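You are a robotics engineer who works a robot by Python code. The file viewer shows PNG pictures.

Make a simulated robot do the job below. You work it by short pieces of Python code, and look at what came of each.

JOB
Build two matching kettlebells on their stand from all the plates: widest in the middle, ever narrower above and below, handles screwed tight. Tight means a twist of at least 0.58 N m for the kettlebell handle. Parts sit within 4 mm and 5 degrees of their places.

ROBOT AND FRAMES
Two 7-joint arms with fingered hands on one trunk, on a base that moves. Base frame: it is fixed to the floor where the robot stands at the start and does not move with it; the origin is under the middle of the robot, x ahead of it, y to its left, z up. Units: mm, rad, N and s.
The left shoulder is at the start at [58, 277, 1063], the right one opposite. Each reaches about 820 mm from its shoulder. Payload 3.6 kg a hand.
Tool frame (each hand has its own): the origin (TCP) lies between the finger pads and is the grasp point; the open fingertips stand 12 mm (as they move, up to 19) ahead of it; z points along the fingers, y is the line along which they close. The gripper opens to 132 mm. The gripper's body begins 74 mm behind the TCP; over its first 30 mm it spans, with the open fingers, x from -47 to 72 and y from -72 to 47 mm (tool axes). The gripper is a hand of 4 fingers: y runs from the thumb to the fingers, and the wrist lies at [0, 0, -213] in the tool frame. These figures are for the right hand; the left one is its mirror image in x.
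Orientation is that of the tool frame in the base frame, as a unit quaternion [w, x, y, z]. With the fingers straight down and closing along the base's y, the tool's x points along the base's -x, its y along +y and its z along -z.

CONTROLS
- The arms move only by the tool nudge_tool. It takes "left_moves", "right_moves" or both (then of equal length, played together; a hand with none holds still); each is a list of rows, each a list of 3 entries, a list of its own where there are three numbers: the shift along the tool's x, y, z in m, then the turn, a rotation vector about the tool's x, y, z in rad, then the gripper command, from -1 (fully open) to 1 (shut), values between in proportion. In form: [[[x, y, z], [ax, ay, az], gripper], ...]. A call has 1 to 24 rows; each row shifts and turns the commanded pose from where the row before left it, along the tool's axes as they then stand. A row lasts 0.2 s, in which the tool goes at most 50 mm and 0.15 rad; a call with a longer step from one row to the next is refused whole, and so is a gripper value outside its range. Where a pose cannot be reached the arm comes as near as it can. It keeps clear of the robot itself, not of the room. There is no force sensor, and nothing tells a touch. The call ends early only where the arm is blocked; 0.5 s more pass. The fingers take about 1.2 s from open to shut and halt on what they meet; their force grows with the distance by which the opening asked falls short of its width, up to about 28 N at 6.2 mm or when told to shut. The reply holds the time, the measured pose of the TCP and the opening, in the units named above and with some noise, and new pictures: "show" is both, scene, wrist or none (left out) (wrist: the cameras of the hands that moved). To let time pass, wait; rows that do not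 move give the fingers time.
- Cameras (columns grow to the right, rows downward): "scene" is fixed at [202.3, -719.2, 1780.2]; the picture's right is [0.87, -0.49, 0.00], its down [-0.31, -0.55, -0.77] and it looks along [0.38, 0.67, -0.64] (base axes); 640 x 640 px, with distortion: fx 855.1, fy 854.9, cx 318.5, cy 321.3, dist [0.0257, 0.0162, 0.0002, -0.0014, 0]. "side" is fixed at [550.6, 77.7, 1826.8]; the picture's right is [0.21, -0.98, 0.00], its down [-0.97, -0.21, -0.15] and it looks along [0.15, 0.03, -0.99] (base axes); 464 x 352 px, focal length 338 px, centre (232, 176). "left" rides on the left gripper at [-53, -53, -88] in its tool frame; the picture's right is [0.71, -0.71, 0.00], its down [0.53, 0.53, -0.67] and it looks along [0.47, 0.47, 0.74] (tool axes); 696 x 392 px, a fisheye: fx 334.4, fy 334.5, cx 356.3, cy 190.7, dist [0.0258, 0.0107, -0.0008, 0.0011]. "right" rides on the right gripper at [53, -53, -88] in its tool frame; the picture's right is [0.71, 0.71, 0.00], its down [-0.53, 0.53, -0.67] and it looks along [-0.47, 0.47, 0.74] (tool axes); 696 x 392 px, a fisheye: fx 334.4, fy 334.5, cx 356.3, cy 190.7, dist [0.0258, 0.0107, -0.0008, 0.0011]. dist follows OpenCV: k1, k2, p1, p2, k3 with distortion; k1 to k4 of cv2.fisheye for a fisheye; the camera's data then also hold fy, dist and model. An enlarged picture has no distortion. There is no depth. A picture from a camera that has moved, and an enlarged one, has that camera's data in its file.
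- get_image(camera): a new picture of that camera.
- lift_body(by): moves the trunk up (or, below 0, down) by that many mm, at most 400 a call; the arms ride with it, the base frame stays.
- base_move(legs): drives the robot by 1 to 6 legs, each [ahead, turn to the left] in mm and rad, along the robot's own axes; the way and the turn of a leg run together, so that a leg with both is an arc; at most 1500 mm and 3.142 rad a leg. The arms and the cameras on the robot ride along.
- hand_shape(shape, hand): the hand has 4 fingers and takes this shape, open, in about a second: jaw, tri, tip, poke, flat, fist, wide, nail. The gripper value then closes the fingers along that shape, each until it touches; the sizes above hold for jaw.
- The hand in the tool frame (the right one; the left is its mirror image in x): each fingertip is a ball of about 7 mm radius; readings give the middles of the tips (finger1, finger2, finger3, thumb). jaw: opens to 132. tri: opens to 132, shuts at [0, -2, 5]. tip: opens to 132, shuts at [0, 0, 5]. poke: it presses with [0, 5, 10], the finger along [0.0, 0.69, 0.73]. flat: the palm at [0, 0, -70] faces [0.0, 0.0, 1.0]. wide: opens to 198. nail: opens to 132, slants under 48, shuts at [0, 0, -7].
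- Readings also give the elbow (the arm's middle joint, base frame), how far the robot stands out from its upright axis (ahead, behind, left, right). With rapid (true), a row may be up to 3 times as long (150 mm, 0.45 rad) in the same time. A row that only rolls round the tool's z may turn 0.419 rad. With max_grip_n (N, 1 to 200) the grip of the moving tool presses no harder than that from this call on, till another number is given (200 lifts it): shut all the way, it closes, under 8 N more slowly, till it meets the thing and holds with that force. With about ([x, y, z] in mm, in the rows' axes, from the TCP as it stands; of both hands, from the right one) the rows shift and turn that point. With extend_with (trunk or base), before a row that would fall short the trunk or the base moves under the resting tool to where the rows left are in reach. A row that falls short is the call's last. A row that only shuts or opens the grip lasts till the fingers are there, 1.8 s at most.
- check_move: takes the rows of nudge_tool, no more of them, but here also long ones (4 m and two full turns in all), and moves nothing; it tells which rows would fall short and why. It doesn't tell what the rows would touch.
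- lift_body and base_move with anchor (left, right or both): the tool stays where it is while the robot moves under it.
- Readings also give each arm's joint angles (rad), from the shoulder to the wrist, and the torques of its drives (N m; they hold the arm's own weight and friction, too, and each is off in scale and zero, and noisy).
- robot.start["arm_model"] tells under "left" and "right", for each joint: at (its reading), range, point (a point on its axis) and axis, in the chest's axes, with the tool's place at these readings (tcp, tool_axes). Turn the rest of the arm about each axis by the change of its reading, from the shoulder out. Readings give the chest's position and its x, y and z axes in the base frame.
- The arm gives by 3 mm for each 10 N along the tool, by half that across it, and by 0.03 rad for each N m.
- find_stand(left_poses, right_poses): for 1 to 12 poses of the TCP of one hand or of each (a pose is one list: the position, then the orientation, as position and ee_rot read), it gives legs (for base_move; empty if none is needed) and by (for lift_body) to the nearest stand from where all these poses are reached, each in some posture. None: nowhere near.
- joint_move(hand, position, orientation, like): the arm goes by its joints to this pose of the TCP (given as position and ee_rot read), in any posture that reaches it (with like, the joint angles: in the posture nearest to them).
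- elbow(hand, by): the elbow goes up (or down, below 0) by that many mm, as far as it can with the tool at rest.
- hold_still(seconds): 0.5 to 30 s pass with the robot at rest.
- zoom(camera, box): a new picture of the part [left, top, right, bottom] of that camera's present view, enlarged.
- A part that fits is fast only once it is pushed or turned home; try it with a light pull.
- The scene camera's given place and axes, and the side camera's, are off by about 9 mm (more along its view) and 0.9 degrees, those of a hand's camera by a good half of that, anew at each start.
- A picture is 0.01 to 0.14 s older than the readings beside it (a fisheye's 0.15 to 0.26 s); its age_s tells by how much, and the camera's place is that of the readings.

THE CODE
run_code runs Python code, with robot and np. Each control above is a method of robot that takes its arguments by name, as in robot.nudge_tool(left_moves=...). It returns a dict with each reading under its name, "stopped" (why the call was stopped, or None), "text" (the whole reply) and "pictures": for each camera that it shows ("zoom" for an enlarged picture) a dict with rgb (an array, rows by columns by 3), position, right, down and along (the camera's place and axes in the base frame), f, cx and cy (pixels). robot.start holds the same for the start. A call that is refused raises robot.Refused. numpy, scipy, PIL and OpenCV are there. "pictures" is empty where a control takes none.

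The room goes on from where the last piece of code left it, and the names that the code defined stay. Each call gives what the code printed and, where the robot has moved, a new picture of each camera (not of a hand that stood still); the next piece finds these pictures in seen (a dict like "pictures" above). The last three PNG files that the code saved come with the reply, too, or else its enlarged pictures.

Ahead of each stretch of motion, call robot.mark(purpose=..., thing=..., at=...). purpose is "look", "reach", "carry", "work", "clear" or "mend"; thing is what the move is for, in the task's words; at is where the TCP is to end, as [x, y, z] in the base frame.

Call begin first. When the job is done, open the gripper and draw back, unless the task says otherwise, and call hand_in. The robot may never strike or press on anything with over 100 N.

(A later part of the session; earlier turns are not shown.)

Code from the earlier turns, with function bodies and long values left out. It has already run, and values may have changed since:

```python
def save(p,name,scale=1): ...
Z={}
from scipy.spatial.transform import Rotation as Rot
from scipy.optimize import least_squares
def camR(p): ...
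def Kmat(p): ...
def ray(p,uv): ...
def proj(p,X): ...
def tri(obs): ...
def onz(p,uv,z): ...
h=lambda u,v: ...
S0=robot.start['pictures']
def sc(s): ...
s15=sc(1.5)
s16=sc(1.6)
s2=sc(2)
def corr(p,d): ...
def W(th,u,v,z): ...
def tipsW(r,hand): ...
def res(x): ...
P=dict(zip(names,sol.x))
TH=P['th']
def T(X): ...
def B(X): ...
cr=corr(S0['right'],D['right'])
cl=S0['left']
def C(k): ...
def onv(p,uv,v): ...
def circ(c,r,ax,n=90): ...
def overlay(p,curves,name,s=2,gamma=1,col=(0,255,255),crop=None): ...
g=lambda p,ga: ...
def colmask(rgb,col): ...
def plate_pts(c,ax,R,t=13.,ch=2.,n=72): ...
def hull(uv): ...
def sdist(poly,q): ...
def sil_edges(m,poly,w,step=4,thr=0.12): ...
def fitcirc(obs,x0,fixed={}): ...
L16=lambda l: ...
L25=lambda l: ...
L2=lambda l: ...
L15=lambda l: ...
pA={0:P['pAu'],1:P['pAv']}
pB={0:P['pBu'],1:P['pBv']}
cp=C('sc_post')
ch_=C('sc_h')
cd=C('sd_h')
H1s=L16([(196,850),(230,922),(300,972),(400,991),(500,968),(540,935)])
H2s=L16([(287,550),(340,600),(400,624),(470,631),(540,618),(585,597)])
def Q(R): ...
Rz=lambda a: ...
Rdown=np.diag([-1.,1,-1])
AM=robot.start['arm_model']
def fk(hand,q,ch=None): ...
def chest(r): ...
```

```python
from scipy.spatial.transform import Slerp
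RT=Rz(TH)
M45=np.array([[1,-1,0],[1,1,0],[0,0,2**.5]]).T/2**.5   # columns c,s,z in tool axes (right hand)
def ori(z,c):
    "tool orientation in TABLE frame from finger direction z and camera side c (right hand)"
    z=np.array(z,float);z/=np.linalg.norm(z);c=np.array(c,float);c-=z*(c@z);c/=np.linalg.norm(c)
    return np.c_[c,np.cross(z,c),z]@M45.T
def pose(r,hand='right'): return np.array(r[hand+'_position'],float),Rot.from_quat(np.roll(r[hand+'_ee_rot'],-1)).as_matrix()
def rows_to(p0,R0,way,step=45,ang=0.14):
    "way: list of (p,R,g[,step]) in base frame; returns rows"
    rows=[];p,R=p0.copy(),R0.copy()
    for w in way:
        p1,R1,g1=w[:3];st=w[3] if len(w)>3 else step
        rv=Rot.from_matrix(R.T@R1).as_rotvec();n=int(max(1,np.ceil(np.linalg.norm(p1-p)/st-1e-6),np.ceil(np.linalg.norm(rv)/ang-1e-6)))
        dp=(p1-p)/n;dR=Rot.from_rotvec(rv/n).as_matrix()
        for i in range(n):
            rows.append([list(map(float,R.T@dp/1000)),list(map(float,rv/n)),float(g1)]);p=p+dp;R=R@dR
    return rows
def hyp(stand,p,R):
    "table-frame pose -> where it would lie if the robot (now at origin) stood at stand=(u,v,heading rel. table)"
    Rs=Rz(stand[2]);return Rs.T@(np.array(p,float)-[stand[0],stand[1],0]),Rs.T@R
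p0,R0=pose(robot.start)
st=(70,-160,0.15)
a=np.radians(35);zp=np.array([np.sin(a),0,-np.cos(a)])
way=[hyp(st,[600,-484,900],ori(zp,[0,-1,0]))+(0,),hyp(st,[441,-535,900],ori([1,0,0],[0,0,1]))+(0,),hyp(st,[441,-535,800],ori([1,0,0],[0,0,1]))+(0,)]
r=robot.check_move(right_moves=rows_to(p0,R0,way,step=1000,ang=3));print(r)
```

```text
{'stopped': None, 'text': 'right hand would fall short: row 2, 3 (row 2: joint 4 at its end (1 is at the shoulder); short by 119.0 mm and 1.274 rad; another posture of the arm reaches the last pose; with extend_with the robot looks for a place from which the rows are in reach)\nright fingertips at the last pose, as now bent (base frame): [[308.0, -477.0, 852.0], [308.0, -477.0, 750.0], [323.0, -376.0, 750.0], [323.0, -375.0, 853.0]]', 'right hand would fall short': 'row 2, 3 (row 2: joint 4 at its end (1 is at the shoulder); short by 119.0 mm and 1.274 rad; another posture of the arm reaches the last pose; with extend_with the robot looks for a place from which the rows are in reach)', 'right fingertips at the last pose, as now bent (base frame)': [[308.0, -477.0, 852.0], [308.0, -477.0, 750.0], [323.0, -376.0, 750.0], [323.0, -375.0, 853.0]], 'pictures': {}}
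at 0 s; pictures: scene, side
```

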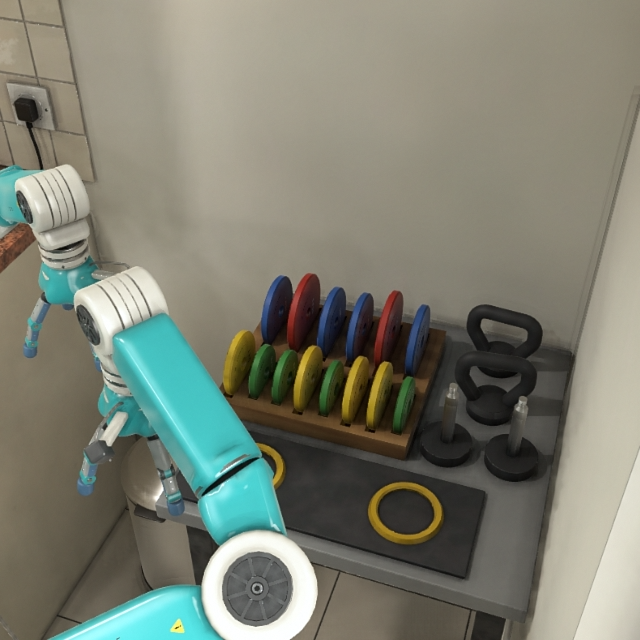

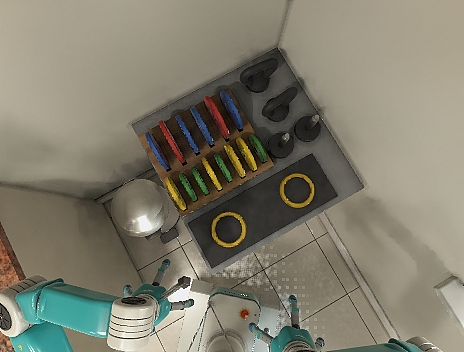

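```python
def rotm(a,t):
    K=np.array([[0,-a[2],a[1]],[a[2],0,-a[0]],[-a[1],a[0],0]]);return np.eye(3)+np.sin(t)*K+(1-np.cos(t))*K@K
Z0={hd:fk(hd,np.zeros(7)) for hd in('left','right')}
RNG={hd:np.array(AM[hd]['range']) for hd in('left','right')}
def fkf(hand,q,ch=None):
    tcp0,R0_,P0,A0=Z0[hand];R=np.eye(3);t=np.zeros(3);pts=np.empty((7,3));axs=np.empty((7,3))
    for i in range(7):
        pts[i]=R@P0[i]+t;axs[i]=R@A0[i];Ri=rotm(A0[i],q[i]);t=t+R@(P0[i]-Ri@P0[i]);R=R@Ri
    tcp=R@tcp0+t;Rt=R@R0_
    if ch is not None:
        cp_,cR=ch;tcp=cp_+cR@tcp;Rt=cR@Rt;pts=cp_+pts@cR.T;axs=axs@cR.T
    return tcp,Rt,pts,axs
def rv_(R):
    v=np.array([R[2,1]-R[1,2],R[0,2]-R[2,0],R[1,0]-R[0,1]])/2;s=np.linalg.norm(v);c=(np.trace(R)-1)/2
    return v*(np.arctan2(s,c)/s) if s>1e-9 else v
def jac(hand,q,ch):
    tcp,Rt,pts,axs=fkf(hand,q,ch);return tcp,Rt,pts,np.r_[np.cross(axs,tcp-pts).T/300,axs.T]
def ik(hand,q,p,R,ch,it=40,lim=True):
    q=np.array(q,float);lo,hi=RNG[hand].T
    for _ in range(it):
        tcp,Rt,pts,J=jac(hand,q,ch);e=np.r_[(p-tcp)/300,rv_(R@Rt.T)]
        if np.abs(e).max()<3e-4: break
        e=e*min(1,0.4/np.linalg.norm(e))
        dq=J.T@np.linalg.solve(J@J.T+1e-4*np.eye(6),e)
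        if lim:
            bad=((q+dq<lo)|(q+dq>hi))
            if bad.any():
                Jb=J.copy();Jb[:,bad]=0;d0=np.where(bad,np.clip(q+dq,lo,hi)-q,0);dq=d0+Jb.T@np.linalg.solve(Jb@Jb.T+1e-4*np.eye(6),e-J@d0)
            q=np.clip(q+dq,lo,hi)
        else: q=q+dq
    return q,np.abs(e).max()<2e-3,pts
CH0=chest(robot.start)
def chT(stand,dz=0):
    Rs=Rz(stand[2]);return Rs@(CH0[0]+[3.6,-2.1,dz])+[stand[0],stand[1],0],Rs@CH0[1]
for q4 in (0.035,0.5,1,1.5,2,2.3,2.513):
    f=fkf('right',[0,0,0,q4,0,0,0]);print(q4,np.linalg.norm(f[2][5]-f[2][1]).round())
rng=np.random.default_rng(0)
def sols(hand,p,R,ch,n=60):
    out=[];lo,hi=RNG[hand].T
    for _ in range(n):
        q,ok,pts=ik(hand,lo+(hi-lo)*rng.random(7),np.array(p,float),R,ch,60)
        if ok: out.append((q,pts[3]))
    return out
for st in [(70,-160,0.15),(20,-120,0.15)]:
  for nm,p,R in [('placeR',[441,-535,800],ori([1,0,0],[0,0,1])),('placeL',[441,-285,800],ori([1,0,0],[0,0,1]))]:
    ch=chT(st);S=sols('right',p,R,ch);print(st,nm,fkf('right',np.zeros(7),ch)[2][1],len(S))
    for q,e in sorted(S,key=lambda s:s[1][1])[::2]: print('   ',q,e.round())
```

```text
0.035 601.0
0.5 596.0
1 555.0
1.5 479.0
2 374.0
2.3 299.0
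2.513 242.0
(70, -160, 0.15) placeR [ 152.3  -435.31 1048.  ] 35
    [ 0.14  1.53 -1.42  2.38  1.85  1.57  1.48] [ 221. -738. 1006.]
    [ 0.46  1.52 -1.8   2.38  1.87  1.7   1.52] [ 257. -729. 1013.]
    [2.97 2.33 2.06 2.24 1.76 1.43 1.52] [ 182. -726. 1012.]
    [ 0.69  1.49 -2.07  2.38  1.89  1.8   1.55] [ 285. -719. 1016.]
    [2.54 2.51 2.57 2.26 1.63 1.14 1.48] [ 107. -716.  990.]
    [ 0.8   1.45 -2.21  2.37  1.91  1.86  1.57] [ 302. -712. 1017.]
    [ 0.91  1.41 -2.34  2.37  1.94  1.93  1.6 ] [ 319. -703. 1018.]
    [-0.75  0.23  0.17  2.35 -2.71 -0.01 -0.84] [ -60. -524.  829.]
    [-0.75  0.23  0.17  2.35 -2.83 -0.01 -0.73] [ -60. -524.  829.]
    [-0.75  0.23  0.17  2.35  2.86 -0.   -0.13] [ -60. -524.  828.]
    [-0.75  0.23  0.17  2.35 -0.55  0.01 -3.  ] [ -60. -523.  828.]
    [-0.75  0.23  0.17  2.35 -0.55  0.01 -3.  ] [ -60. -523.  828.]
    [-0.63 -0.18  0.43  2.35  1.5  -0.46  1.07] [ -31. -406.  792.]
    [-0.56 -0.31  0.54  2.36  1.48 -0.61  1.05] [  -9. -370.  785.]
    [-0.48 -0.4   0.64  2.36  1.46 -0.73  1.03] [  12. -344.  782.]
    [ 1.04 -0.38  2.52  2.36 -1.97  2.01 -2.43] [ 339. -271.  845.]
    [ 1.04 -0.39  2.52  2.36 -1.96  2.   -2.42] [ 337. -270.  844.]
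    [ 1.03 -0.4   2.5   2.36 -1.96  1.98 -2.41] [ 333. -268.  842.]
(70, -160, 0.15) placeL [ 152.3  -435.31 1048.  ] 19
    [ 0.17  0.58 -1.26  2.3   1.82  1.55  0.59] [ 215. -573.  773.]
    [ 0.52  0.63 -1.58  2.3  -1.18 -1.92 -2.42] [ 316. -561.  808.]
    [-0.5   0.09 -0.71  2.28  1.57  0.64  0.47] [  -2. -459.  774.]
    [-0.82 -0.35 -0.54  2.26  0.63  0.09  1.21] [ -57. -324.  836.]
    [-0.83 -0.36 -0.54  2.26  0.6   0.09  1.24] [ -57. -323.  837.]
    [-0.84 -0.38 -0.53  2.26 -2.86 -0.08 -1.59] [ -57. -316.  841.]
    [-0.85 -0.39 -0.53  2.26  0.16  0.08  1.67] [ -57. -314.  842.]
    [-0.85 -0.39 -0.53  2.26  0.12  0.08  1.71] [ -57. -313.  843.]
    [-0.86 -0.4  -0.53  2.26 -0.02  0.08  1.84] [ -57. -310.  844.]
    [-0.86 -0.4  -0.53  2.26 -0.05  0.08  1.87] [ -57. -310.  844.]
(20, -120, 0.15) placeR [ 102.3  -395.31 1048.  ] 34
    [-0.46  1.39 -0.5   2.23 -1.26 -1.09 -1.62] [  87. -703.  989.]
    [-0.55  1.28 -0.36  2.23  1.85  0.97  1.48] [  59. -697.  970.]
    [ 2.97  2.28  2.2   2.12 -1.3  -1.29 -1.48] [ 140. -689. 1029.]
    [ 2.68  2.39  2.55  2.13 -1.38 -1.12 -1.52] [  98. -687. 1009.]
    [ 2.68  2.4   2.57  2.13 -1.39 -1.11 -1.52] [  96. -686. 1009.]
    [ 2.68  2.4   2.57  2.13 -1.39 -1.11 -1.52] [  96. -686. 1009.]
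    [ 0.71  1.6  -1.95  2.26 -1.16 -1.6  -1.43] [ 224. -686. 1047.]
    [ 1.09  1.49 -2.42  2.24 -1.1  -1.77 -1.34] [ 271. -664. 1055.]
    [ 1.16  1.46 -2.51  2.24  2.07  1.81  1.82] [ 283. -657. 1057.]
    [-0.6   0.39  0.24  2.22 -0.41 -0.06 -3.  ] [ -61. -534.  815.]
    [-0.6   0.38  0.25  2.22 -0.14 -0.05  3.  ] [ -61. -530.  813.]
    [-0.6   0.37  0.25  2.22 -0.1  -0.05  2.96] [ -61. -529.  813.]
    [-0.59  0.35  0.26  2.22 -2.82  0.06 -0.62] [ -61. -524.  810.]
    [-0.58  0.31  0.29  2.22 -2.24  0.09 -1.21] [ -60. -512.  803.]
    [-0.29 -0.23  0.73  2.24 -1.8   0.71 -1.94] [   6. -355.  752.]
    [ 0.98 -0.32  2.28  2.25 -2.1   1.86 -2.39] [ 295. -255.  834.]
    [ 0.95 -0.34  2.24  2.25 -2.09  1.83 -2.37] [ 287. -253.  829.]
(20, -120, 0.15) placeL [ 102.3  -395.31 1048.  ] 26
    [ 0.18  0.72 -1.11  2.31 -1.17 -1.44 -2.45] [ 180. -570.  800.]
    [ 0.06  0.65 -0.98  2.3   1.94  1.31  0.63] [ 142. -561.  785.]
    [ 0.77  0.82 -1.71  2.31  2.19  1.97  0.98] [ 324. -547.  877.]
    [-0.28  0.3  -0.63  2.29  1.86  0.8   0.44] [  21. -483.  758.]
    [-0.41  0.09 -0.5   2.28 -1.28 -0.54 -2.83] [ -23. -423.  761.]
    [-0.51 -0.11 -0.41  2.27  1.94  0.31  0.13] [ -49. -364.  774.]
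    [-0.52 -0.15 -0.39  2.27  1.98  0.28  0.08] [ -52. -353.  777.]
    [-0.56 -0.24 -0.35  2.27 -0.99 -0.18  3.  ] [ -58. -326.  786.]
    [-0.58 -0.3  -0.33  2.27 -0.76 -0.13  2.74] [ -60. -310.  792.]
    [-0.59 -0.3  -0.33  2.27  2.44  0.13 -0.46] [ -60. -307.  793.]
    [-0.61 -0.35 -0.31  2.27  2.86  0.1  -0.91] [ -61. -293.  799.]
    [-0.62 -0.38 -0.3   2.27  0.02 -0.09  1.92] [ -61. -285.  802.]
    [-0.62 -0.4  -0.29  2.27 -2.86  0.1  -1.49] [ -61. -280.  805.]
at 0 s; pictures: none, as the robot has not moved
```

```python
Z['r_ct']=robot.zoom(camera='right',box=[540,240,696,392])['pictures']['zoom']
Z['l_ct']=robot.zoom(camera='left',box=[0,230,480,392])['pictures']['zoom']
save(Z['r_ct'],'a.png',1.6);save(Z['l_ct'],'b.png',2)
for n,uv in dict(kettlebase=(262,705),kettlebase2=(240,780),glassL=(645,712),glassR=(725,712),edge=(700,640),plug=(70,750)).items(): print('left',n,T(onz(cl,s2(*uv),900)))
for n,uv in dict(kb1=(1232,640),kb2=(1330,610),yellow=(1345,630),edge=(1300,540)).items(): print('right',n,T(onz(cr,s2(*uv),900)))
```

```text
left kettlebase [898.39 570.87 900.  ]
left kettlebase2 [1306.79 1190.9   900.  ]
left glassL [439.55 417.92 900.  ]
left glassR [370.96 411.33 900.  ]
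left edge [399.05 268.18 900.  ]
left plug [2425.38 1797.59  900.  ]
right kb1 [709.72 358.42 900.  ]
right kb2 [678.08 522.91 900.  ]
right yellow [759.96 654.92 900.  ]
right edge [506.39 281.32 900.  ]
at 0 s; pictures: a.png, b.png
```

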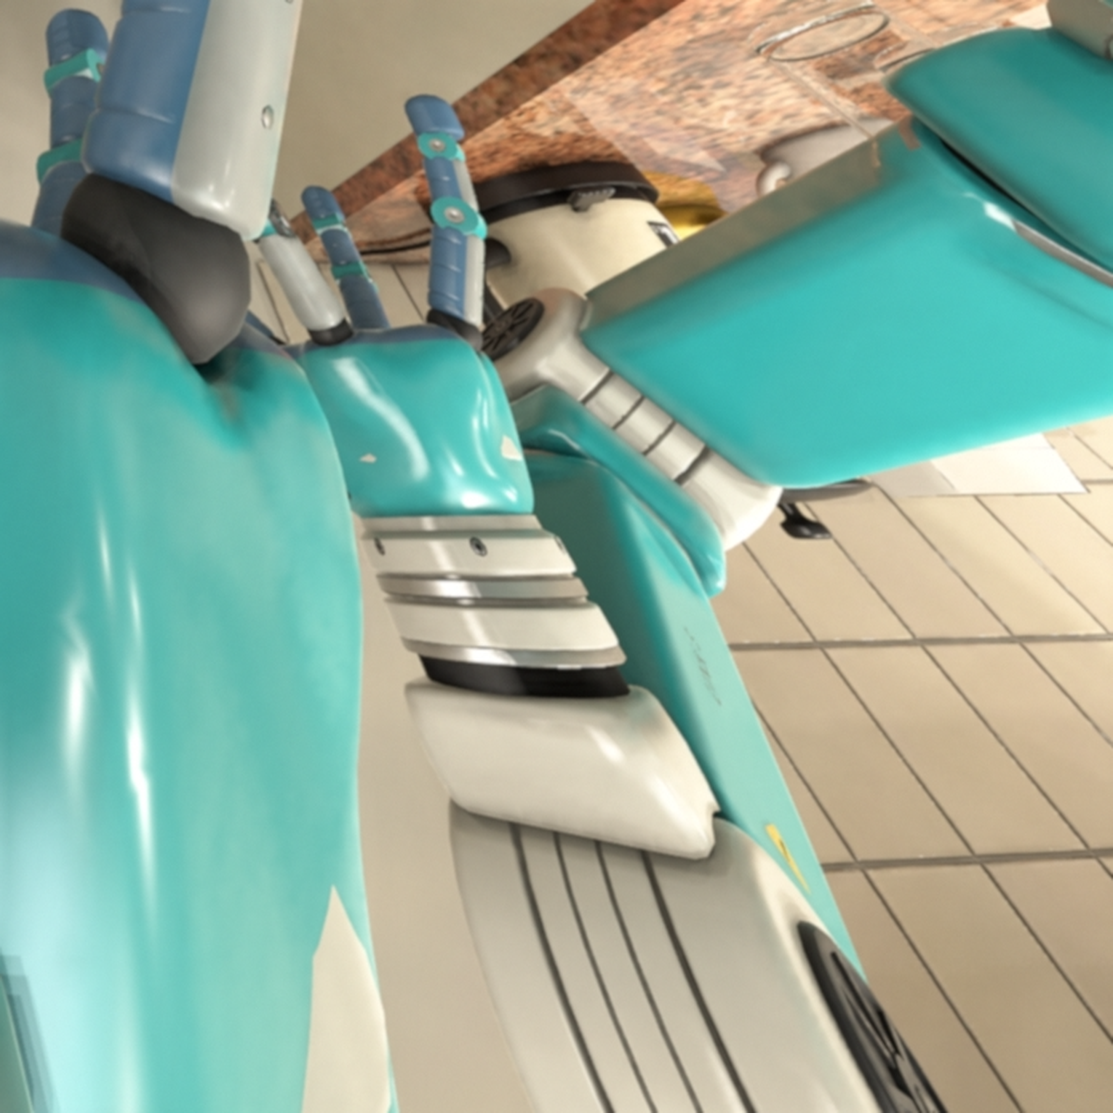

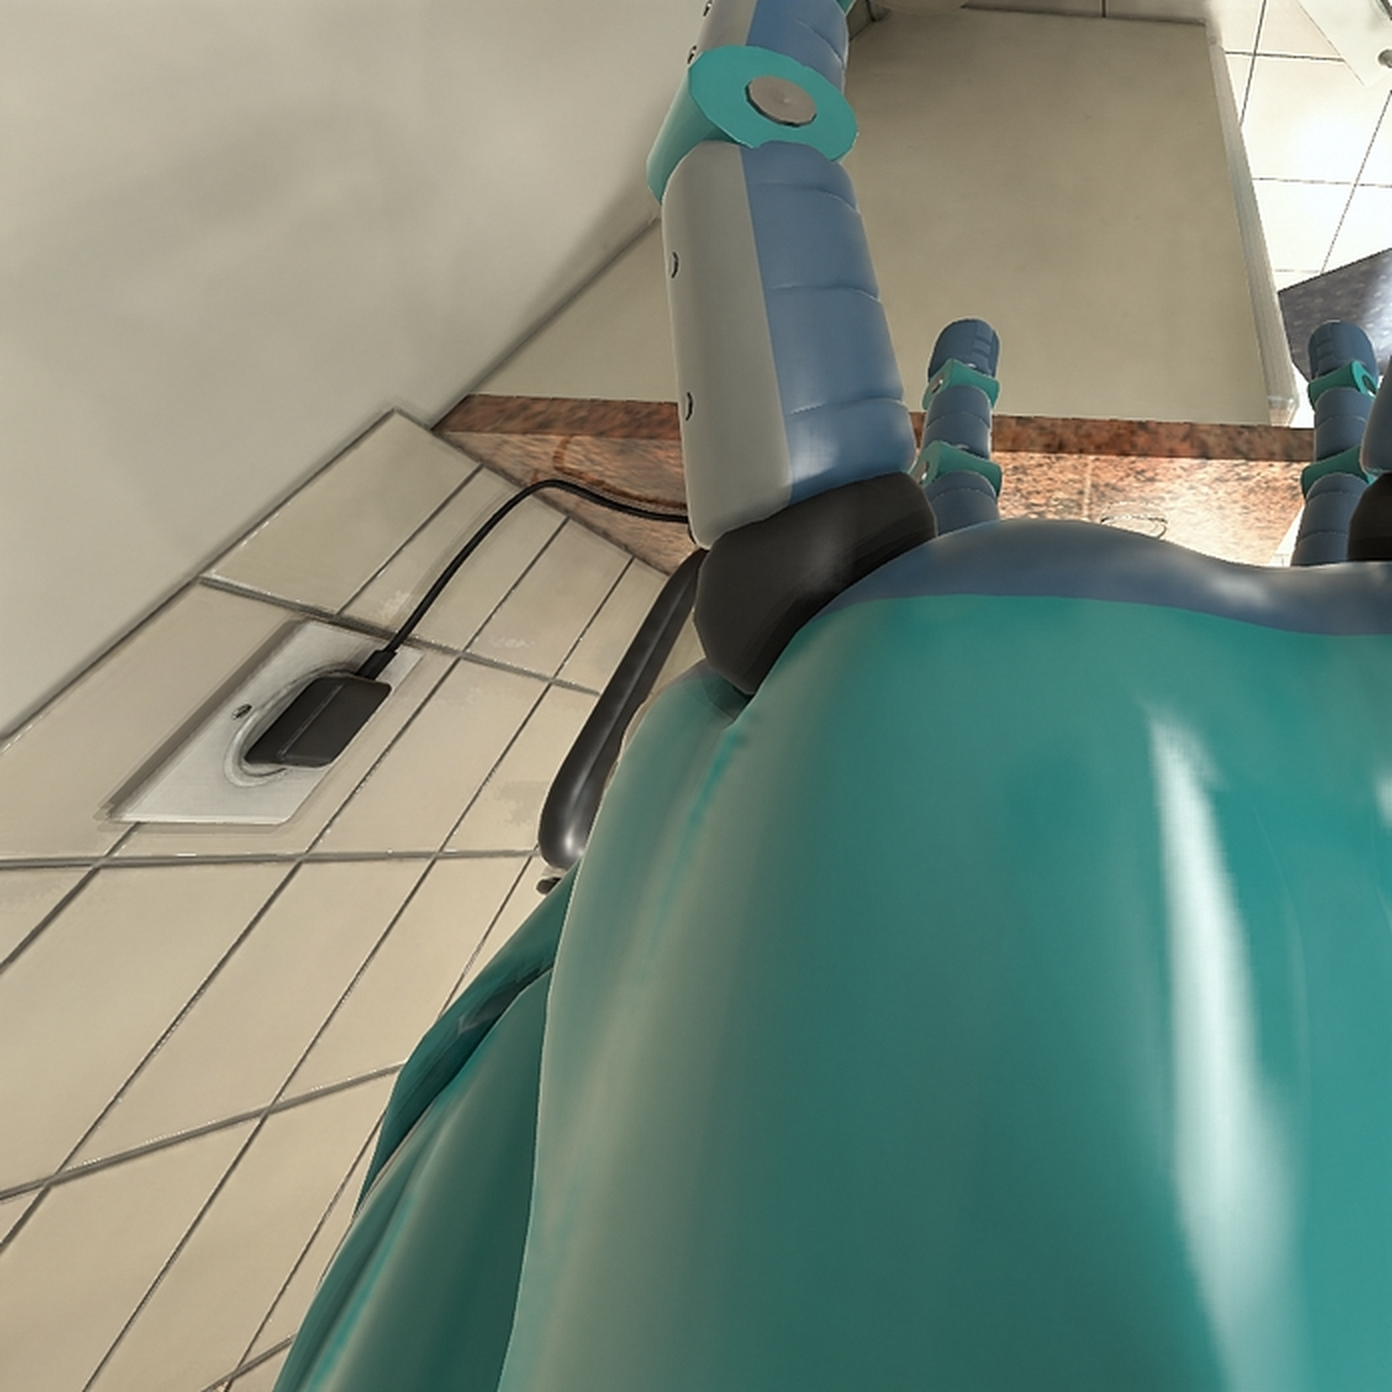

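```python
def simpath(hand,q,p0,R0,way,ch,k=0.0,step=25,ang=0.1):
    out=[];p,R=p0,R0;lo,hi=RNG[hand].T;mid=(lo+hi)/2;half=(hi-lo)/2
    for w in way:
        p1,R1=np.array(w[0],float),w[1];rv=rv_(R.T@R1);n=int(max(1,np.ceil(np.linalg.norm(p1-p)/step),np.ceil(np.linalg.norm(rv)/ang)));seg=[]
        for i in range(1,n+1):
            pi=p+(p1-p)*i/n;Ri=R@Rot.from_rotvec(rv*i/n).as_matrix()
            if k:
                J=jac(hand,q,ch)[3];N=np.eye(7)-np.linalg.pinv(J)@J;q=q-k*N@(((q-mid)/half)**3)
            q,ok,pts=ik(hand,q,pi,Ri,ch);seg.append((q,ok,pts[3]))
        out.append(seg);p,R=p1,R1
    return out,q
def pickori(al,side): a=np.radians(al);return ori([np.sin(a),0,-np.cos(a)],[0,side,0])
def placeori(yaw,pitch=0): y=np.radians(yaw);t=np.radians(pitch);return ori([np.cos(y)*np.cos(t),np.sin(y)*np.cos(t),np.sin(t)],[0,0,1])
st=(101,-89,0)
for dz in (100,):
 for side in (-1,1):
  for k in (0,0.15):
    ch=chT(st,dz);ch=(ch[0]-[15,0,0],ch[1]);q=np.array(robot.start['right_joint angles']);p,R=fkf('right',q,ch)[:2]
    Rp=ori([0,0,-1],[-1,0,0])
    way=[([613,-561,950],Rp),([613,-561,845],Rp),([464,-285,900],Rp),([619,-664,950],Rp),([619,-664,845],Rp),([464,-535,900],Rp),([464,-535,960],Rp)]
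    nm=['A up','A','ringL','B up','B','ringR','up']
    for (u,v,z),(gv,yaw) in [((634,-484,795),(-535,0)),((634,-239,795),(-285,45)),((775,-471,811),(-535,0)),((775,-211,811),(-285,45))]:
        Rk=pickori(35,side);t=np.array([u,v,z])-Rk[:,2]*23;Rl=placeori(yaw);l=np.array([464,gv,0])-Rl[:,2]*23
        way+=[(t-Rk[:,2]*90,Rk),(t,Rk),(t+[0,0,120],Rk),(l+[0,0,920],Rl),(l+[0,0,800],Rl),(l+[0,0,800]-Rl[:,2]*70,Rl),(l+[0,0,950]-Rl[:,2]*70,Rl)];nm+=['pre','pick','lift','over','down','back','up']
    out,_=simpath('right',q,p,R,way,ch,k)
    print('dz',dz,'side',side,'k',k)
    for n_,seg in zip(nm,out):
        if n_ in('A','B','ringL','pick','over','down','back') or not all(s[1] for s in seg): print('  %-6s'%n_,all(s[1] for s in seg),seg[-1][0],seg[-1][2].round(),'minv',round(min(s[2][1] for s in seg)))
```

```text
-686. 1152.] minv -686
  down   True [ 0.07  1.31 -1.23  1.9  -1.45 -1.28 -1.39] [ 141. -668. 1042.] minv -686
  back   True [-0.07  1.34 -1.29  1.95 -1.56 -1.41 -1.38] [ 113. -671. 1051.] minv -671
  pre    False [-1.15  2.57  1.05  2.24  0.89 -0.77 -0.58] [ 325. -561. 1283.] minv -685
  pick   False [-1.15  2.57  0.9   2.14  0.78 -0.58 -0.57] [ 324. -564. 1279.] minv -564
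  lift   False [-1.15  2.57  1.15  2.11  1.06 -0.77 -0.78] [ 325. -560. 1285.] minv -563
  over   False [-1.15  2.57  0.23  2.39 -1.37 -1.24 -1.18] [ 316. -578. 1269.] minv -578
  down   False [-1.15  2.57  0.19  2.32 -1.4  -1.09 -1.11] [ 316. -579. 1269.] minv -579
  back   False [-1.15  2.57 -0.    2.33 -1.53 -1.23 -1.11] [ 312. -583. 1268.] minv -583
  pick   True [ 1.31 -0.16  1.6   1.21 -0.66 -1.1   3.  ] [ 420. -284. 1034.] minv -284
  over   True [ 0.95 -0.32  2.21  2.3   1.05 -2.    0.84] [ 335. -266.  930.] minv -266
  down   True [ 0.81 -0.32  2.25  1.89  1.07 -1.88  0.5 ] [ 303. -275.  903.] minv -275
  back   True [ 0.68 -0.32  2.29  1.94  1.22 -2.01  0.58] [ 270. -281.  882.] minv -281
  pre    False [ 2.09 -0.4   2.57  1.42 -1.22 -0.72  3.  ] [ 376. -153. 1200.] minv -251
  pick   False [ 1.9  -0.4   2.57  1.23 -1.13 -0.46  3.  ] [ 389. -168. 1151.] minv -168
  lift   False [ 2.17 -0.4   2.57  1.45 -1.19 -0.67  3.  ] [ 360. -144. 1233.] minv -164
  over   False [ 1.72 -0.4   2.57  2.42  0.61 -2.01  0.35] [ 391. -172. 1139.] minv -186
  down   False [-0.2  -0.36  0.55  1.9   1.44 -1.46  0.7 ] [  73. -277.  855.] minv -277
  back   True [-0.28 -0.28  0.64  1.92  1.58 -1.56  0.7 ] [  44. -302.  854.] minv -302
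dz 100 side -1 k 0.15
  A      True [ 1.13  1.22 -1.24  1.29  1.59 -1.3  -0.49] [ 339. -615. 1133.] minv -622
  ringL  True [ 1.3   1.02 -1.26  2.17  1.45 -1.48  0.63] [ 391. -564. 1141.] minv -624
  B      True [ 1.1   1.19 -1.18  0.89  1.64 -1.34 -0.87] [ 342. -612. 1122.] minv -620
  pick   True [ 0.84  1.31 -1.16  1.85  0.74 -0.8  -1.28] [ 287. -645. 1103.] minv -663
  over   True [ 0.19  1.68 -1.33  2.31 -1.29 -1.34 -1.45] [ 154. -686. 1156.] minv -686
  down   True [ 0.12  1.32 -1.31  1.9  -1.43 -1.31 -1.39] [ 150. -669. 1045.] minv -685
  back   True [-0.05  1.35 -1.32  1.95 -1.56 -1.43 -1.38] [ 117. -672. 1052.] minv -672
  pre    False [-0.28 -0.4  -2.57  2.51  2.86 -2.01  3.  ] [  14. -232.  891.] minv -685
  pick   False [-0.06 -0.4  -2.57  2.51  2.86 -2.01  3.  ] [  65. -236.  873.] minv -236
  lift   False [-0.22 -0.4  -2.57  2.51  2.86 -2.01  3.  ] [  28. -234.  884.] minv -236
  over   False [ 1.39  1.19 -2.51  2.31 -1.49 -1.32 -1.44] [ 349. -608. 1158.] minv -608
  down   True [ 0.94  1.04 -2.17  1.91 -1.62 -1.25 -1.36] [ 323. -603. 1045.] minv -610
  back   True [ 0.77  1.2  -2.11  1.93 -1.82 -1.26 -1.31] [ 272. -639. 1054.] minv -639
  pick   True [ 1.19  0.99 -1.37  1.21  1.14 -0.7  -1.65] [ 385. -565. 1105.] minv -601
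  over   True [ 0.37  1.69 -1.53  2.31 -1.29 -1.38 -1.44] [ 167. -685. 1160.] minv -685
  down   True [ 0.23  1.34 -1.46  1.9  -1.4  -1.38 -1.38] [ 169. -668. 1050.] minv -684
  back   True [ 0.06  1.36 -1.45  1.95 -1.53 -1.49 -1.38] [ 133. -672. 1054.] minv -672
  pre    False [-1.15  2.57  1.09  1.97  1.1  -0.61 -0.89] [ 325. -560. 1284.] minv -685
  pick   False [-1.15  2.57  0.98  1.93  1.02 -0.47 -0.85] [ 325. -562. 1281.] minv -562
  lift   False [-1.15  2.57  1.16  1.87  1.23 -0.61 -1.06] [ 325. -559. 1286.] minv -562
  over   False [-1.15  2.57  0.23  2.39 -1.37 -1.24 -1.18] [ 316. -578. 1269.] minv -578
  down   False [-1.15  2.57  0.19  2.32 -1.4  -1.09 -1.11] [ 316. -579. 1269.] minv -579
  back   False [-0.41  0.84 -0.39  1.91 -0.13  0.57  2.94] [  19. -594.  951.] minv -594
dz 100 side 1 k 0
  A      True [ 0.92  1.13 -0.84  1.28  1.38 -1.48 -0.5 ] [ 330. -614. 1088.] minv -621
  ringL  True [ 1.02  0.9  -0.91  2.16  1.34 -1.77  0.58] [ 378. -557. 1064.] minv -623
  B      True [ 0.95  1.12 -0.81  0.89  1.39 -1.47 -0.88] [ 337. -609. 1092.] minv -619
  pick   True [ 0.53  1.16 -0.7   1.83  0.73 -0.98  1.61] [ 259. -638. 1037.] minv -662
  over   True [-0.64  0.51  0.22  2.27  0.5  -0.02  2.46] [ -60. -519.  938.] minv -683
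  down   True [-0.54  0.51  0.01  1.87  0.43  0.33  2.42] [ -36. -515.  917.] minv -518
  back   True [-0.73  0.52 -0.    1.92  0.41  0.48  2.44] [ -85. -510.  955.] minv -514
  pre    False [ 2.26  0.41 -2.52  2.11  0.68 -0.65 -2.85] [ 413. -328. 1335.] minv -655
  pick   True [ 2.03  0.33 -2.56  1.81  0.63 -0.58 -2.88] [ 445. -323. 1260.] minv -328
  lift   False [ 2.35  0.44 -2.57  1.99  0.81 -0.48 -3.  ] [ 397. -331. 1360.] minv -331
  over   True [ 0.79  1.42 -1.75  2.33 -1.6  -0.88 -1.46] [ 250. -663. 1112.] minv -663
  down   True [ 0.67  1.13 -1.79  1.92 -1.77 -1.02 -1.33] [ 267. -630. 1026.] minv -658
  back   True [ 0.59  1.25 -1.87  1.93 -1.91 -1.13 -1.27] [ 237. -651. 1047.] minv -651
  pre    False [ 1.98  1.01 -2.57  1.66  0.48 -0.22 -3.  ] [ 391. -523. 1289.] minv -679
  pick   False [ 1.73  0.81 -2.49  1.19 -1.4   0.15 -1.48] [ 433. -490. 1206.] minv -512
  over   True [-0.64  0.52  0.22  2.27 -2.85  0.02 -0.47] [ -60. -520.  939.] minv -682
  down   True [-0.54  0.47  0.04  1.87 -2.86 -0.32 -0.59] [ -37. -505.  912.] minv -515
  back   True [-0.73  0.47  0.04  1.92 -2.86 -0.46 -0.59] [ -88. -498.  949.] minv -503
  pick   True [ 1.07  0.32 -0.8   1.1  -2.68  1.21 -1.52] [ 417. -396. 1004.] minv -426
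  over   True [-0.35  0.66 -0.16  2.29 -1.31  0.38 -2.05] [  28. -558.  913.] minv -567
  down   True [-0.35  0.34 -0.11  1.89 -1.09  0.7  -2.59] [  17. -473.  871.] minv -536
  back   True [-0.49  0.38  0.01  1.9  -0.97  0.85 -2.67] [ -25. -481.  894.] minv -481
dz 100 side 1 k 0.15
  A      True [ 1.13  1.22 -1.24  1.29  1.59 -1.3  -0.49] [ 339. -615. 1133.] minv -622
  ringL  True [ 1.3   1.02 -1.26  2.17  1.45 -1.48  0.63] [ 391. -564. 1141.] minv -624
  B      True [ 1.1   1.19 -1.18  0.89  1.64 -1.34 -0.87] [ 342. -612. 1122.] minv -620
  pick   True [ 0.7   1.26 -0.97  1.84  0.74 -0.87  1.77] [ 275. -645. 1078.] minv -665
  over   True [-0.64  0.51  0.22  2.27  0.58 -0.02  2.38] [ -60. -518.  938.] minv -686
  down   True [-0.54  0.58 -0.05  1.87  0.67  0.37  2.22] [ -32. -534.  927.] minv -534
  back   True [-0.73  0.65 -0.11  1.92  0.71  0.55  2.2 ] [ -76. -542.  971.] minv -542
  pre    False [-1.15  2.57  0.78  2.18  2.86  0.57  0.21] [ 324. -566. 1277.] minv -620
  pick   False [-1.15  2.57  1.13  2.15  2.86  0.77 -0.14] [ 325. -560. 1284.] minv -564
  lift   False [-1.09  2.57  0.68  2.05  2.86  0.3   0.39] [ 320. -565. 1287.] minv -566
  over   False [-1.15  2.57  0.23  2.39  1.77  1.24  1.96] [ 316. -578. 1269.] minv -578
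  down   False [-1.15  2.57  0.19  2.32  1.75  1.1   2.03] [ 316. -579. 1269.] minv -579
  back   False [ 0.85  0.39  2.57  2.51 -2.67 -2.01  3.  ] [ 341. -481.  938.] minv -582
  up     False [ 0.57  0.54  2.57  2.51 -2.86 -2.01  3.  ] [ 259. -537.  913.] minv -537
  pre    False [ 2.97  2.2   2.57  2.08  2.86  0.3  -0.51] [ 135. -674. 1159.] minv -675
  pick   False [ 2.97  2.57  2.57  1.86  2.86  0.51 -1.39] [ 109. -644. 1052.] minv -644
  lift   False [ 2.97  2.51  2.57  2.19  2.86  0.72 -1.14] [ 119. -662. 1096.] minv -662
  over   False [2.78 2.25 2.42 2.18 1.71 1.15 1.7 ] [ 106. -671. 1144.] minv -675
  down   False [2.97 2.57 2.22 1.76 1.51 1.11 1.84] [ 101. -641. 1047.] minv -666
  back   True [2.86 2.54 2.13 1.78 1.42 1.28 1.86] [  79. -642. 1057.] minv -642
  pre    False [ 2.97  2.57  2.57  2.42  2.86  0.67 -0.92] [ 109. -644. 1052.] minv -675
  pick   False [ 2.97  2.57  2.57  2.29  2.86  0.55 -0.9 ] [ 109. -644. 1052.] minv -644
  lift   False [ 2.97  2.57  2.57  2.42  2.86  0.65 -0.89] [ 109. -644. 1052.] minv -644
  over   False [2.97 2.57 2.5  2.22 0.88 0.37 2.16] [ 108. -643. 1050.] minv -644
  down   False [2.97 2.57 2.34 2.01 0.72 0.53 2.25] [ 104. -642. 1048.] minv -643
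  back   False [2.97 2.57 2.25 1.87 0.65 0.75 2.29] [ 102. -641. 1047.] minv -642
  up     False [2.9  2.23 2.38 2.31 1.02 0.7  2.07] [ 120. -672. 1146.] minv -672
at 0 s; pictures: none, as the robot has not moved
```

```python
LOG=[]
def show(r,hands=('right',)):
    global last
    last=r
    s='t=%.1f stopped=%s base=%s'%(r['clock'],r['stopped'],r['robot x, y, heading'])
    for hd in hands:
        p,R=pose(r,hd);Rt=RT.T@R
        s+='\n %s T=%s z=%s grip=%.1f q=%s elbow=%s\n   tips=%s tau=%s'%(hd,T(p),Rt[:,2].round(3),r[hd+'_grip_width'],r[hd+'_joint angles'],T(r[hd+'_elbow']).round(),r[hd+'_fingertips'],r[hd+'_joint torques'])
    ex=[k for k in r if k not in robot.start and k not in('text',)]
    if ex: s+='\n extra: '+str({k:r[k] for k in ex})
    print(s)
robot.mark(purpose='reach',thing='kettlebell base',at=list(map(float,B([613,-561,850]))))
r=robot.lift_body(by=90);print(r['text']);show(r)
print('shoulder',fkf('right',r['right_joint angles'],chest(r))[2][1], fkf('right',r['right_joint angles'],chest(r))[0])
```

```text
clock: 1.7
left_position: [359.0, 215.9, 1105.7]
left_ee_rot: [-0.002, 0.0, 1.0, 0.0]
left_grip_width: 131.7
left_shape: jaw
left_fingertips: [[-73.1, 0.3, 5.0], [-0.6, 72.7, 3.9], [72.8, -0.1, 4.6], [-0.5, -73.4, 4.7]]
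left_joint angles: [1.415, 1.021, -0.675, 2.066, -1.23, 2.014, -0.14]
left_joint torques: [8.81, 2.69, 8.24, -1.03, 0.21, -0.01, 0.32]
left_elbow: [294.3, 467.7, 1190.6]
right_position: [346.5, -77.7, 1141.2]
right_ee_rot: [-0.003, 0.0, 1.0, -0.001]
right_grip_width: 131.9
right_shape: jaw
right_fingertips: [[72.0, -0.2, 5.1], [0.2, 72.1, 4.9], [-72.2, 0.5, 5.0], [-0.7, -73.4, 5.0]]
right_joint angles: [1.686, 0.623, -0.791, 1.847, 1.904, -2.009, 0.117]
right_joint torques: [12.65, 3.92, 5.79, -1.38, 0.11, -0.07, -0.03]
right_elbow: [346.0, -336.6, 1225.7]
trunk travel left (down, up): [-415.0, 261.0]
robot x, y, heading: [-3.6, 2.1, 0.002]
stands out: [440.0, 253.0, 539.0, 400.0]
chest position: [8.4, -0.9, 1138.2]
chest axes: [[0.9994, 0.0, -0.0335], [0.0, 1.0, 0.0], [0.0335, 0.0, 0.9994]]
t=1.7 stopped=None base=[-3.6, 2.1, 0.002]
 right T=[ 208.9  -287.16 1141.2 ] z=[-0.01  0.   -1.  ] grip=131.9 q=[1.686, 0.623, -0.791, 1.847, 1.904, -2.009, 0.117] elbow=[  38. -481. 1226.]
   tips=[[72.0, -0.2, 5.1], [0.2, 72.1, 4.9], [-72.2, 0.5, 5.0], [-0.7, -73.4, 5.0]] tau=[12.65, 3.92, 5.79, -1.38, 0.11, -0.07, -0.03]
shoulder [  47.98 -276.88 1159.79] [ 345.41  -78.34 1143.88]
at 2 s; pictures: scene, right, left, side
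```

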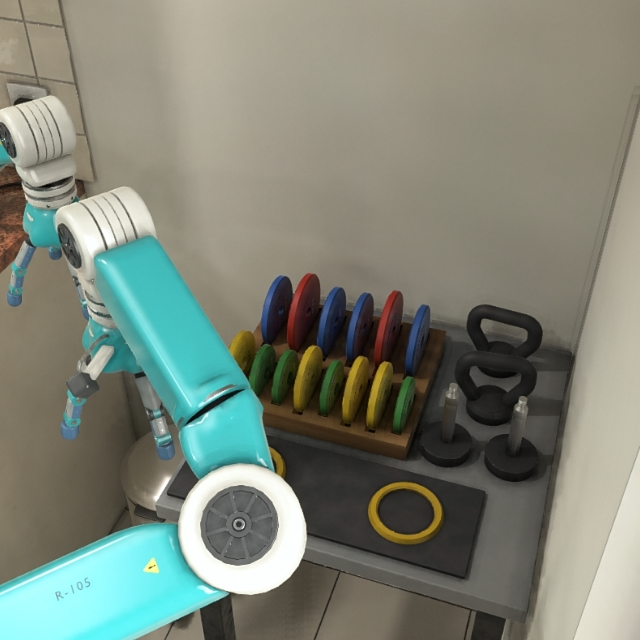

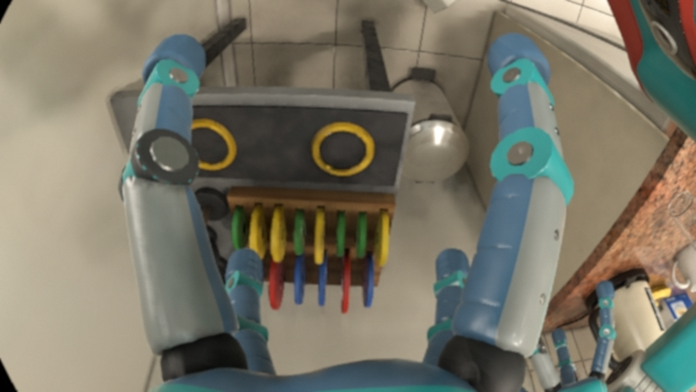

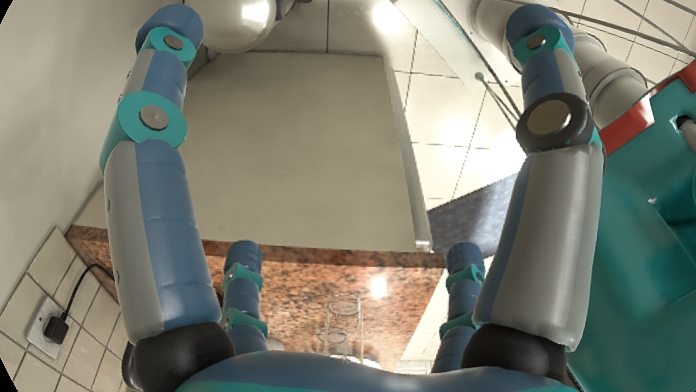

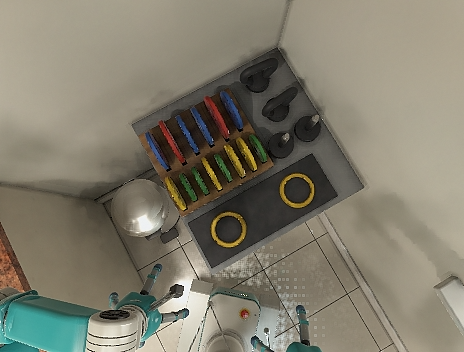

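```python
VIEWS=[]  # (reading, picture) of the right hand camera, for calibration
VIEWS.append((robot.start,S0['right']));VIEWS.append((last,seen['right']))
FIX=[(robot.start,S0['scene'],S0['side']),(last,seen['scene'],seen['side'])]
zl=robot.zoom(camera='left',box=[290,270,410,390])['pictures']['zoom'];zr_=robot.zoom(camera='right',box=[600,170,696,330])['pictures']['zoom']
save(zl,'a.png',1.4);save(zr_,'b.png',1.4)
CH1=chest(last);CH1l=(CH1[0]-[-3.6,2.1,0],CH1[1]);print(CH1l, fkf('right',np.zeros(7),CH1l)[2][1])
```

```text
(array([  12. ,   -3. , 1138.2]), array([[ 1.  ,  0.  ,  0.03],
       [ 0.  ,  1.  ,  0.  ],
       [-0.03,  0.  ,  1.  ]])) [  31.02 -285.62 1138.97]
at 2 s; pictures: a.png, b.png
```

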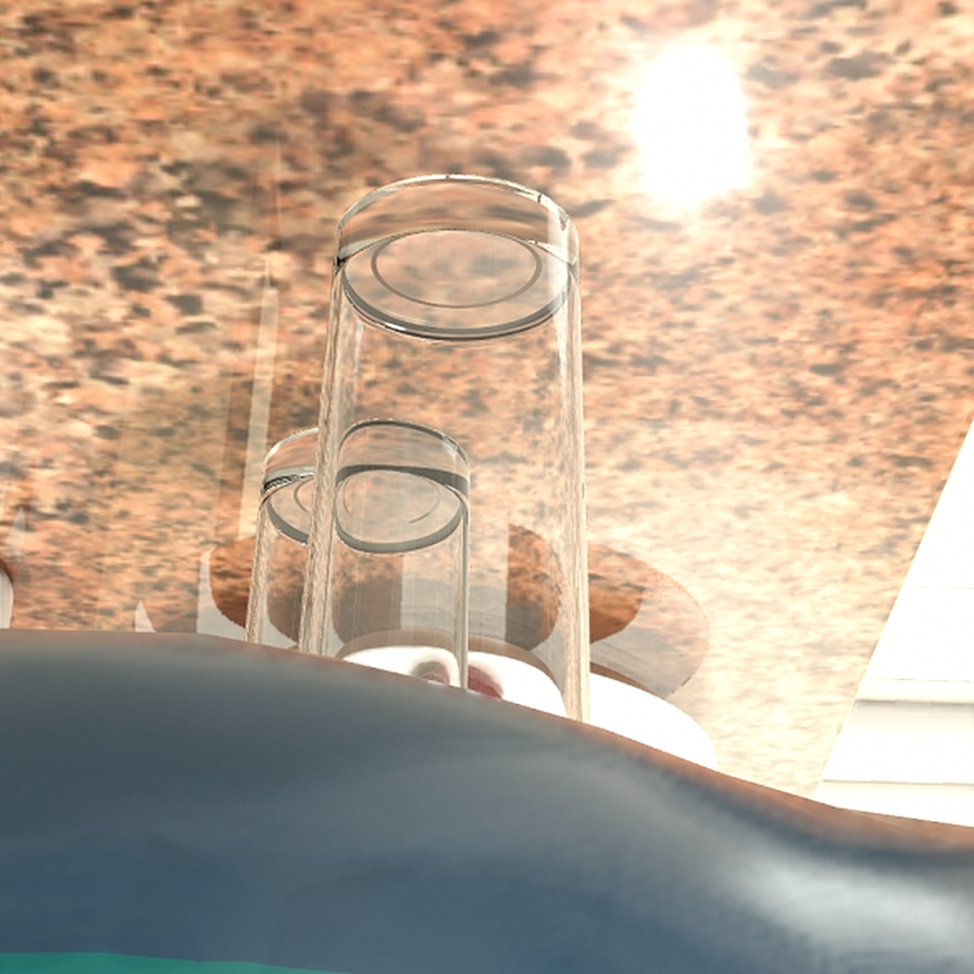

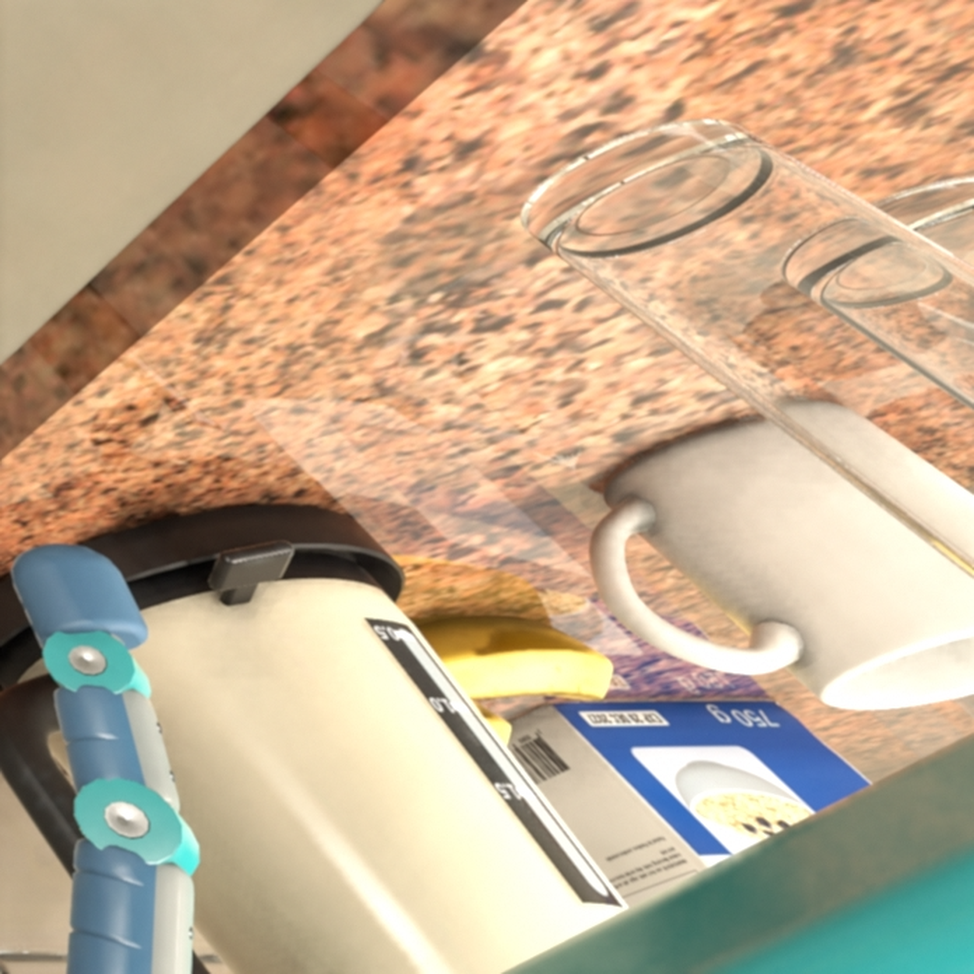

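```python
robot.mark(purpose='reach',thing='kettlebell base',at=list(map(float,B([613,-561,850]))))
r=robot.base_move(legs=[[90,0],[0,0.946]]);show(r,('right','left'))
print('centre',T(r['robot x, y, heading'][:2]+[0]),np.degrees(r['robot x, y, heading'][2]-TH),'shoulder',T(fkf('right',np.zeros(7),chest(r))[2][1]))
```

```text
t=5.9 stopped=None base=[126.3, -28.5, 0.966]
 right T=[ 429.9   -97.32 1142.9 ] z=[-0. -0. -1.] grip=131.9 q=[1.691, 0.62, -0.791, 1.841, 1.904, -2.011, 0.119] elbow=[ 493. -349. 1229.]
   tips=[[72.0, -0.2, 5.1], [0.2, 72.1, 4.9], [-72.2, 0.5, 5.0], [-0.7, -73.4, 5.0]] tau=[12.77, 3.65, 5.35, -1.29, 0.09, -0.04, -0.02]
 left T=[ 370.99  188.99 1106.2 ] z=[-0. -0. -1.] grip=131.7 q=[1.415, 1.025, -0.674, 2.068, -1.227, 2.014, -0.14] elbow=[ 252.  416. 1191.]
   tips=[[-73.1, 0.3, 5.0], [-0.6, 72.7, 3.9], [72.8, -0.1, 4.6], [-0.5, -73.4, 4.7]] tau=[8.69, 2.76, 8.33, -0.59, 0.13, -0.03, 0.29]
centre [  76.03 -104.8     0.  ] 14.021508424444992 shoulder [ 169.03 -375.59 1136.81]
at 6 s; pictures: scene, right, left, side
```

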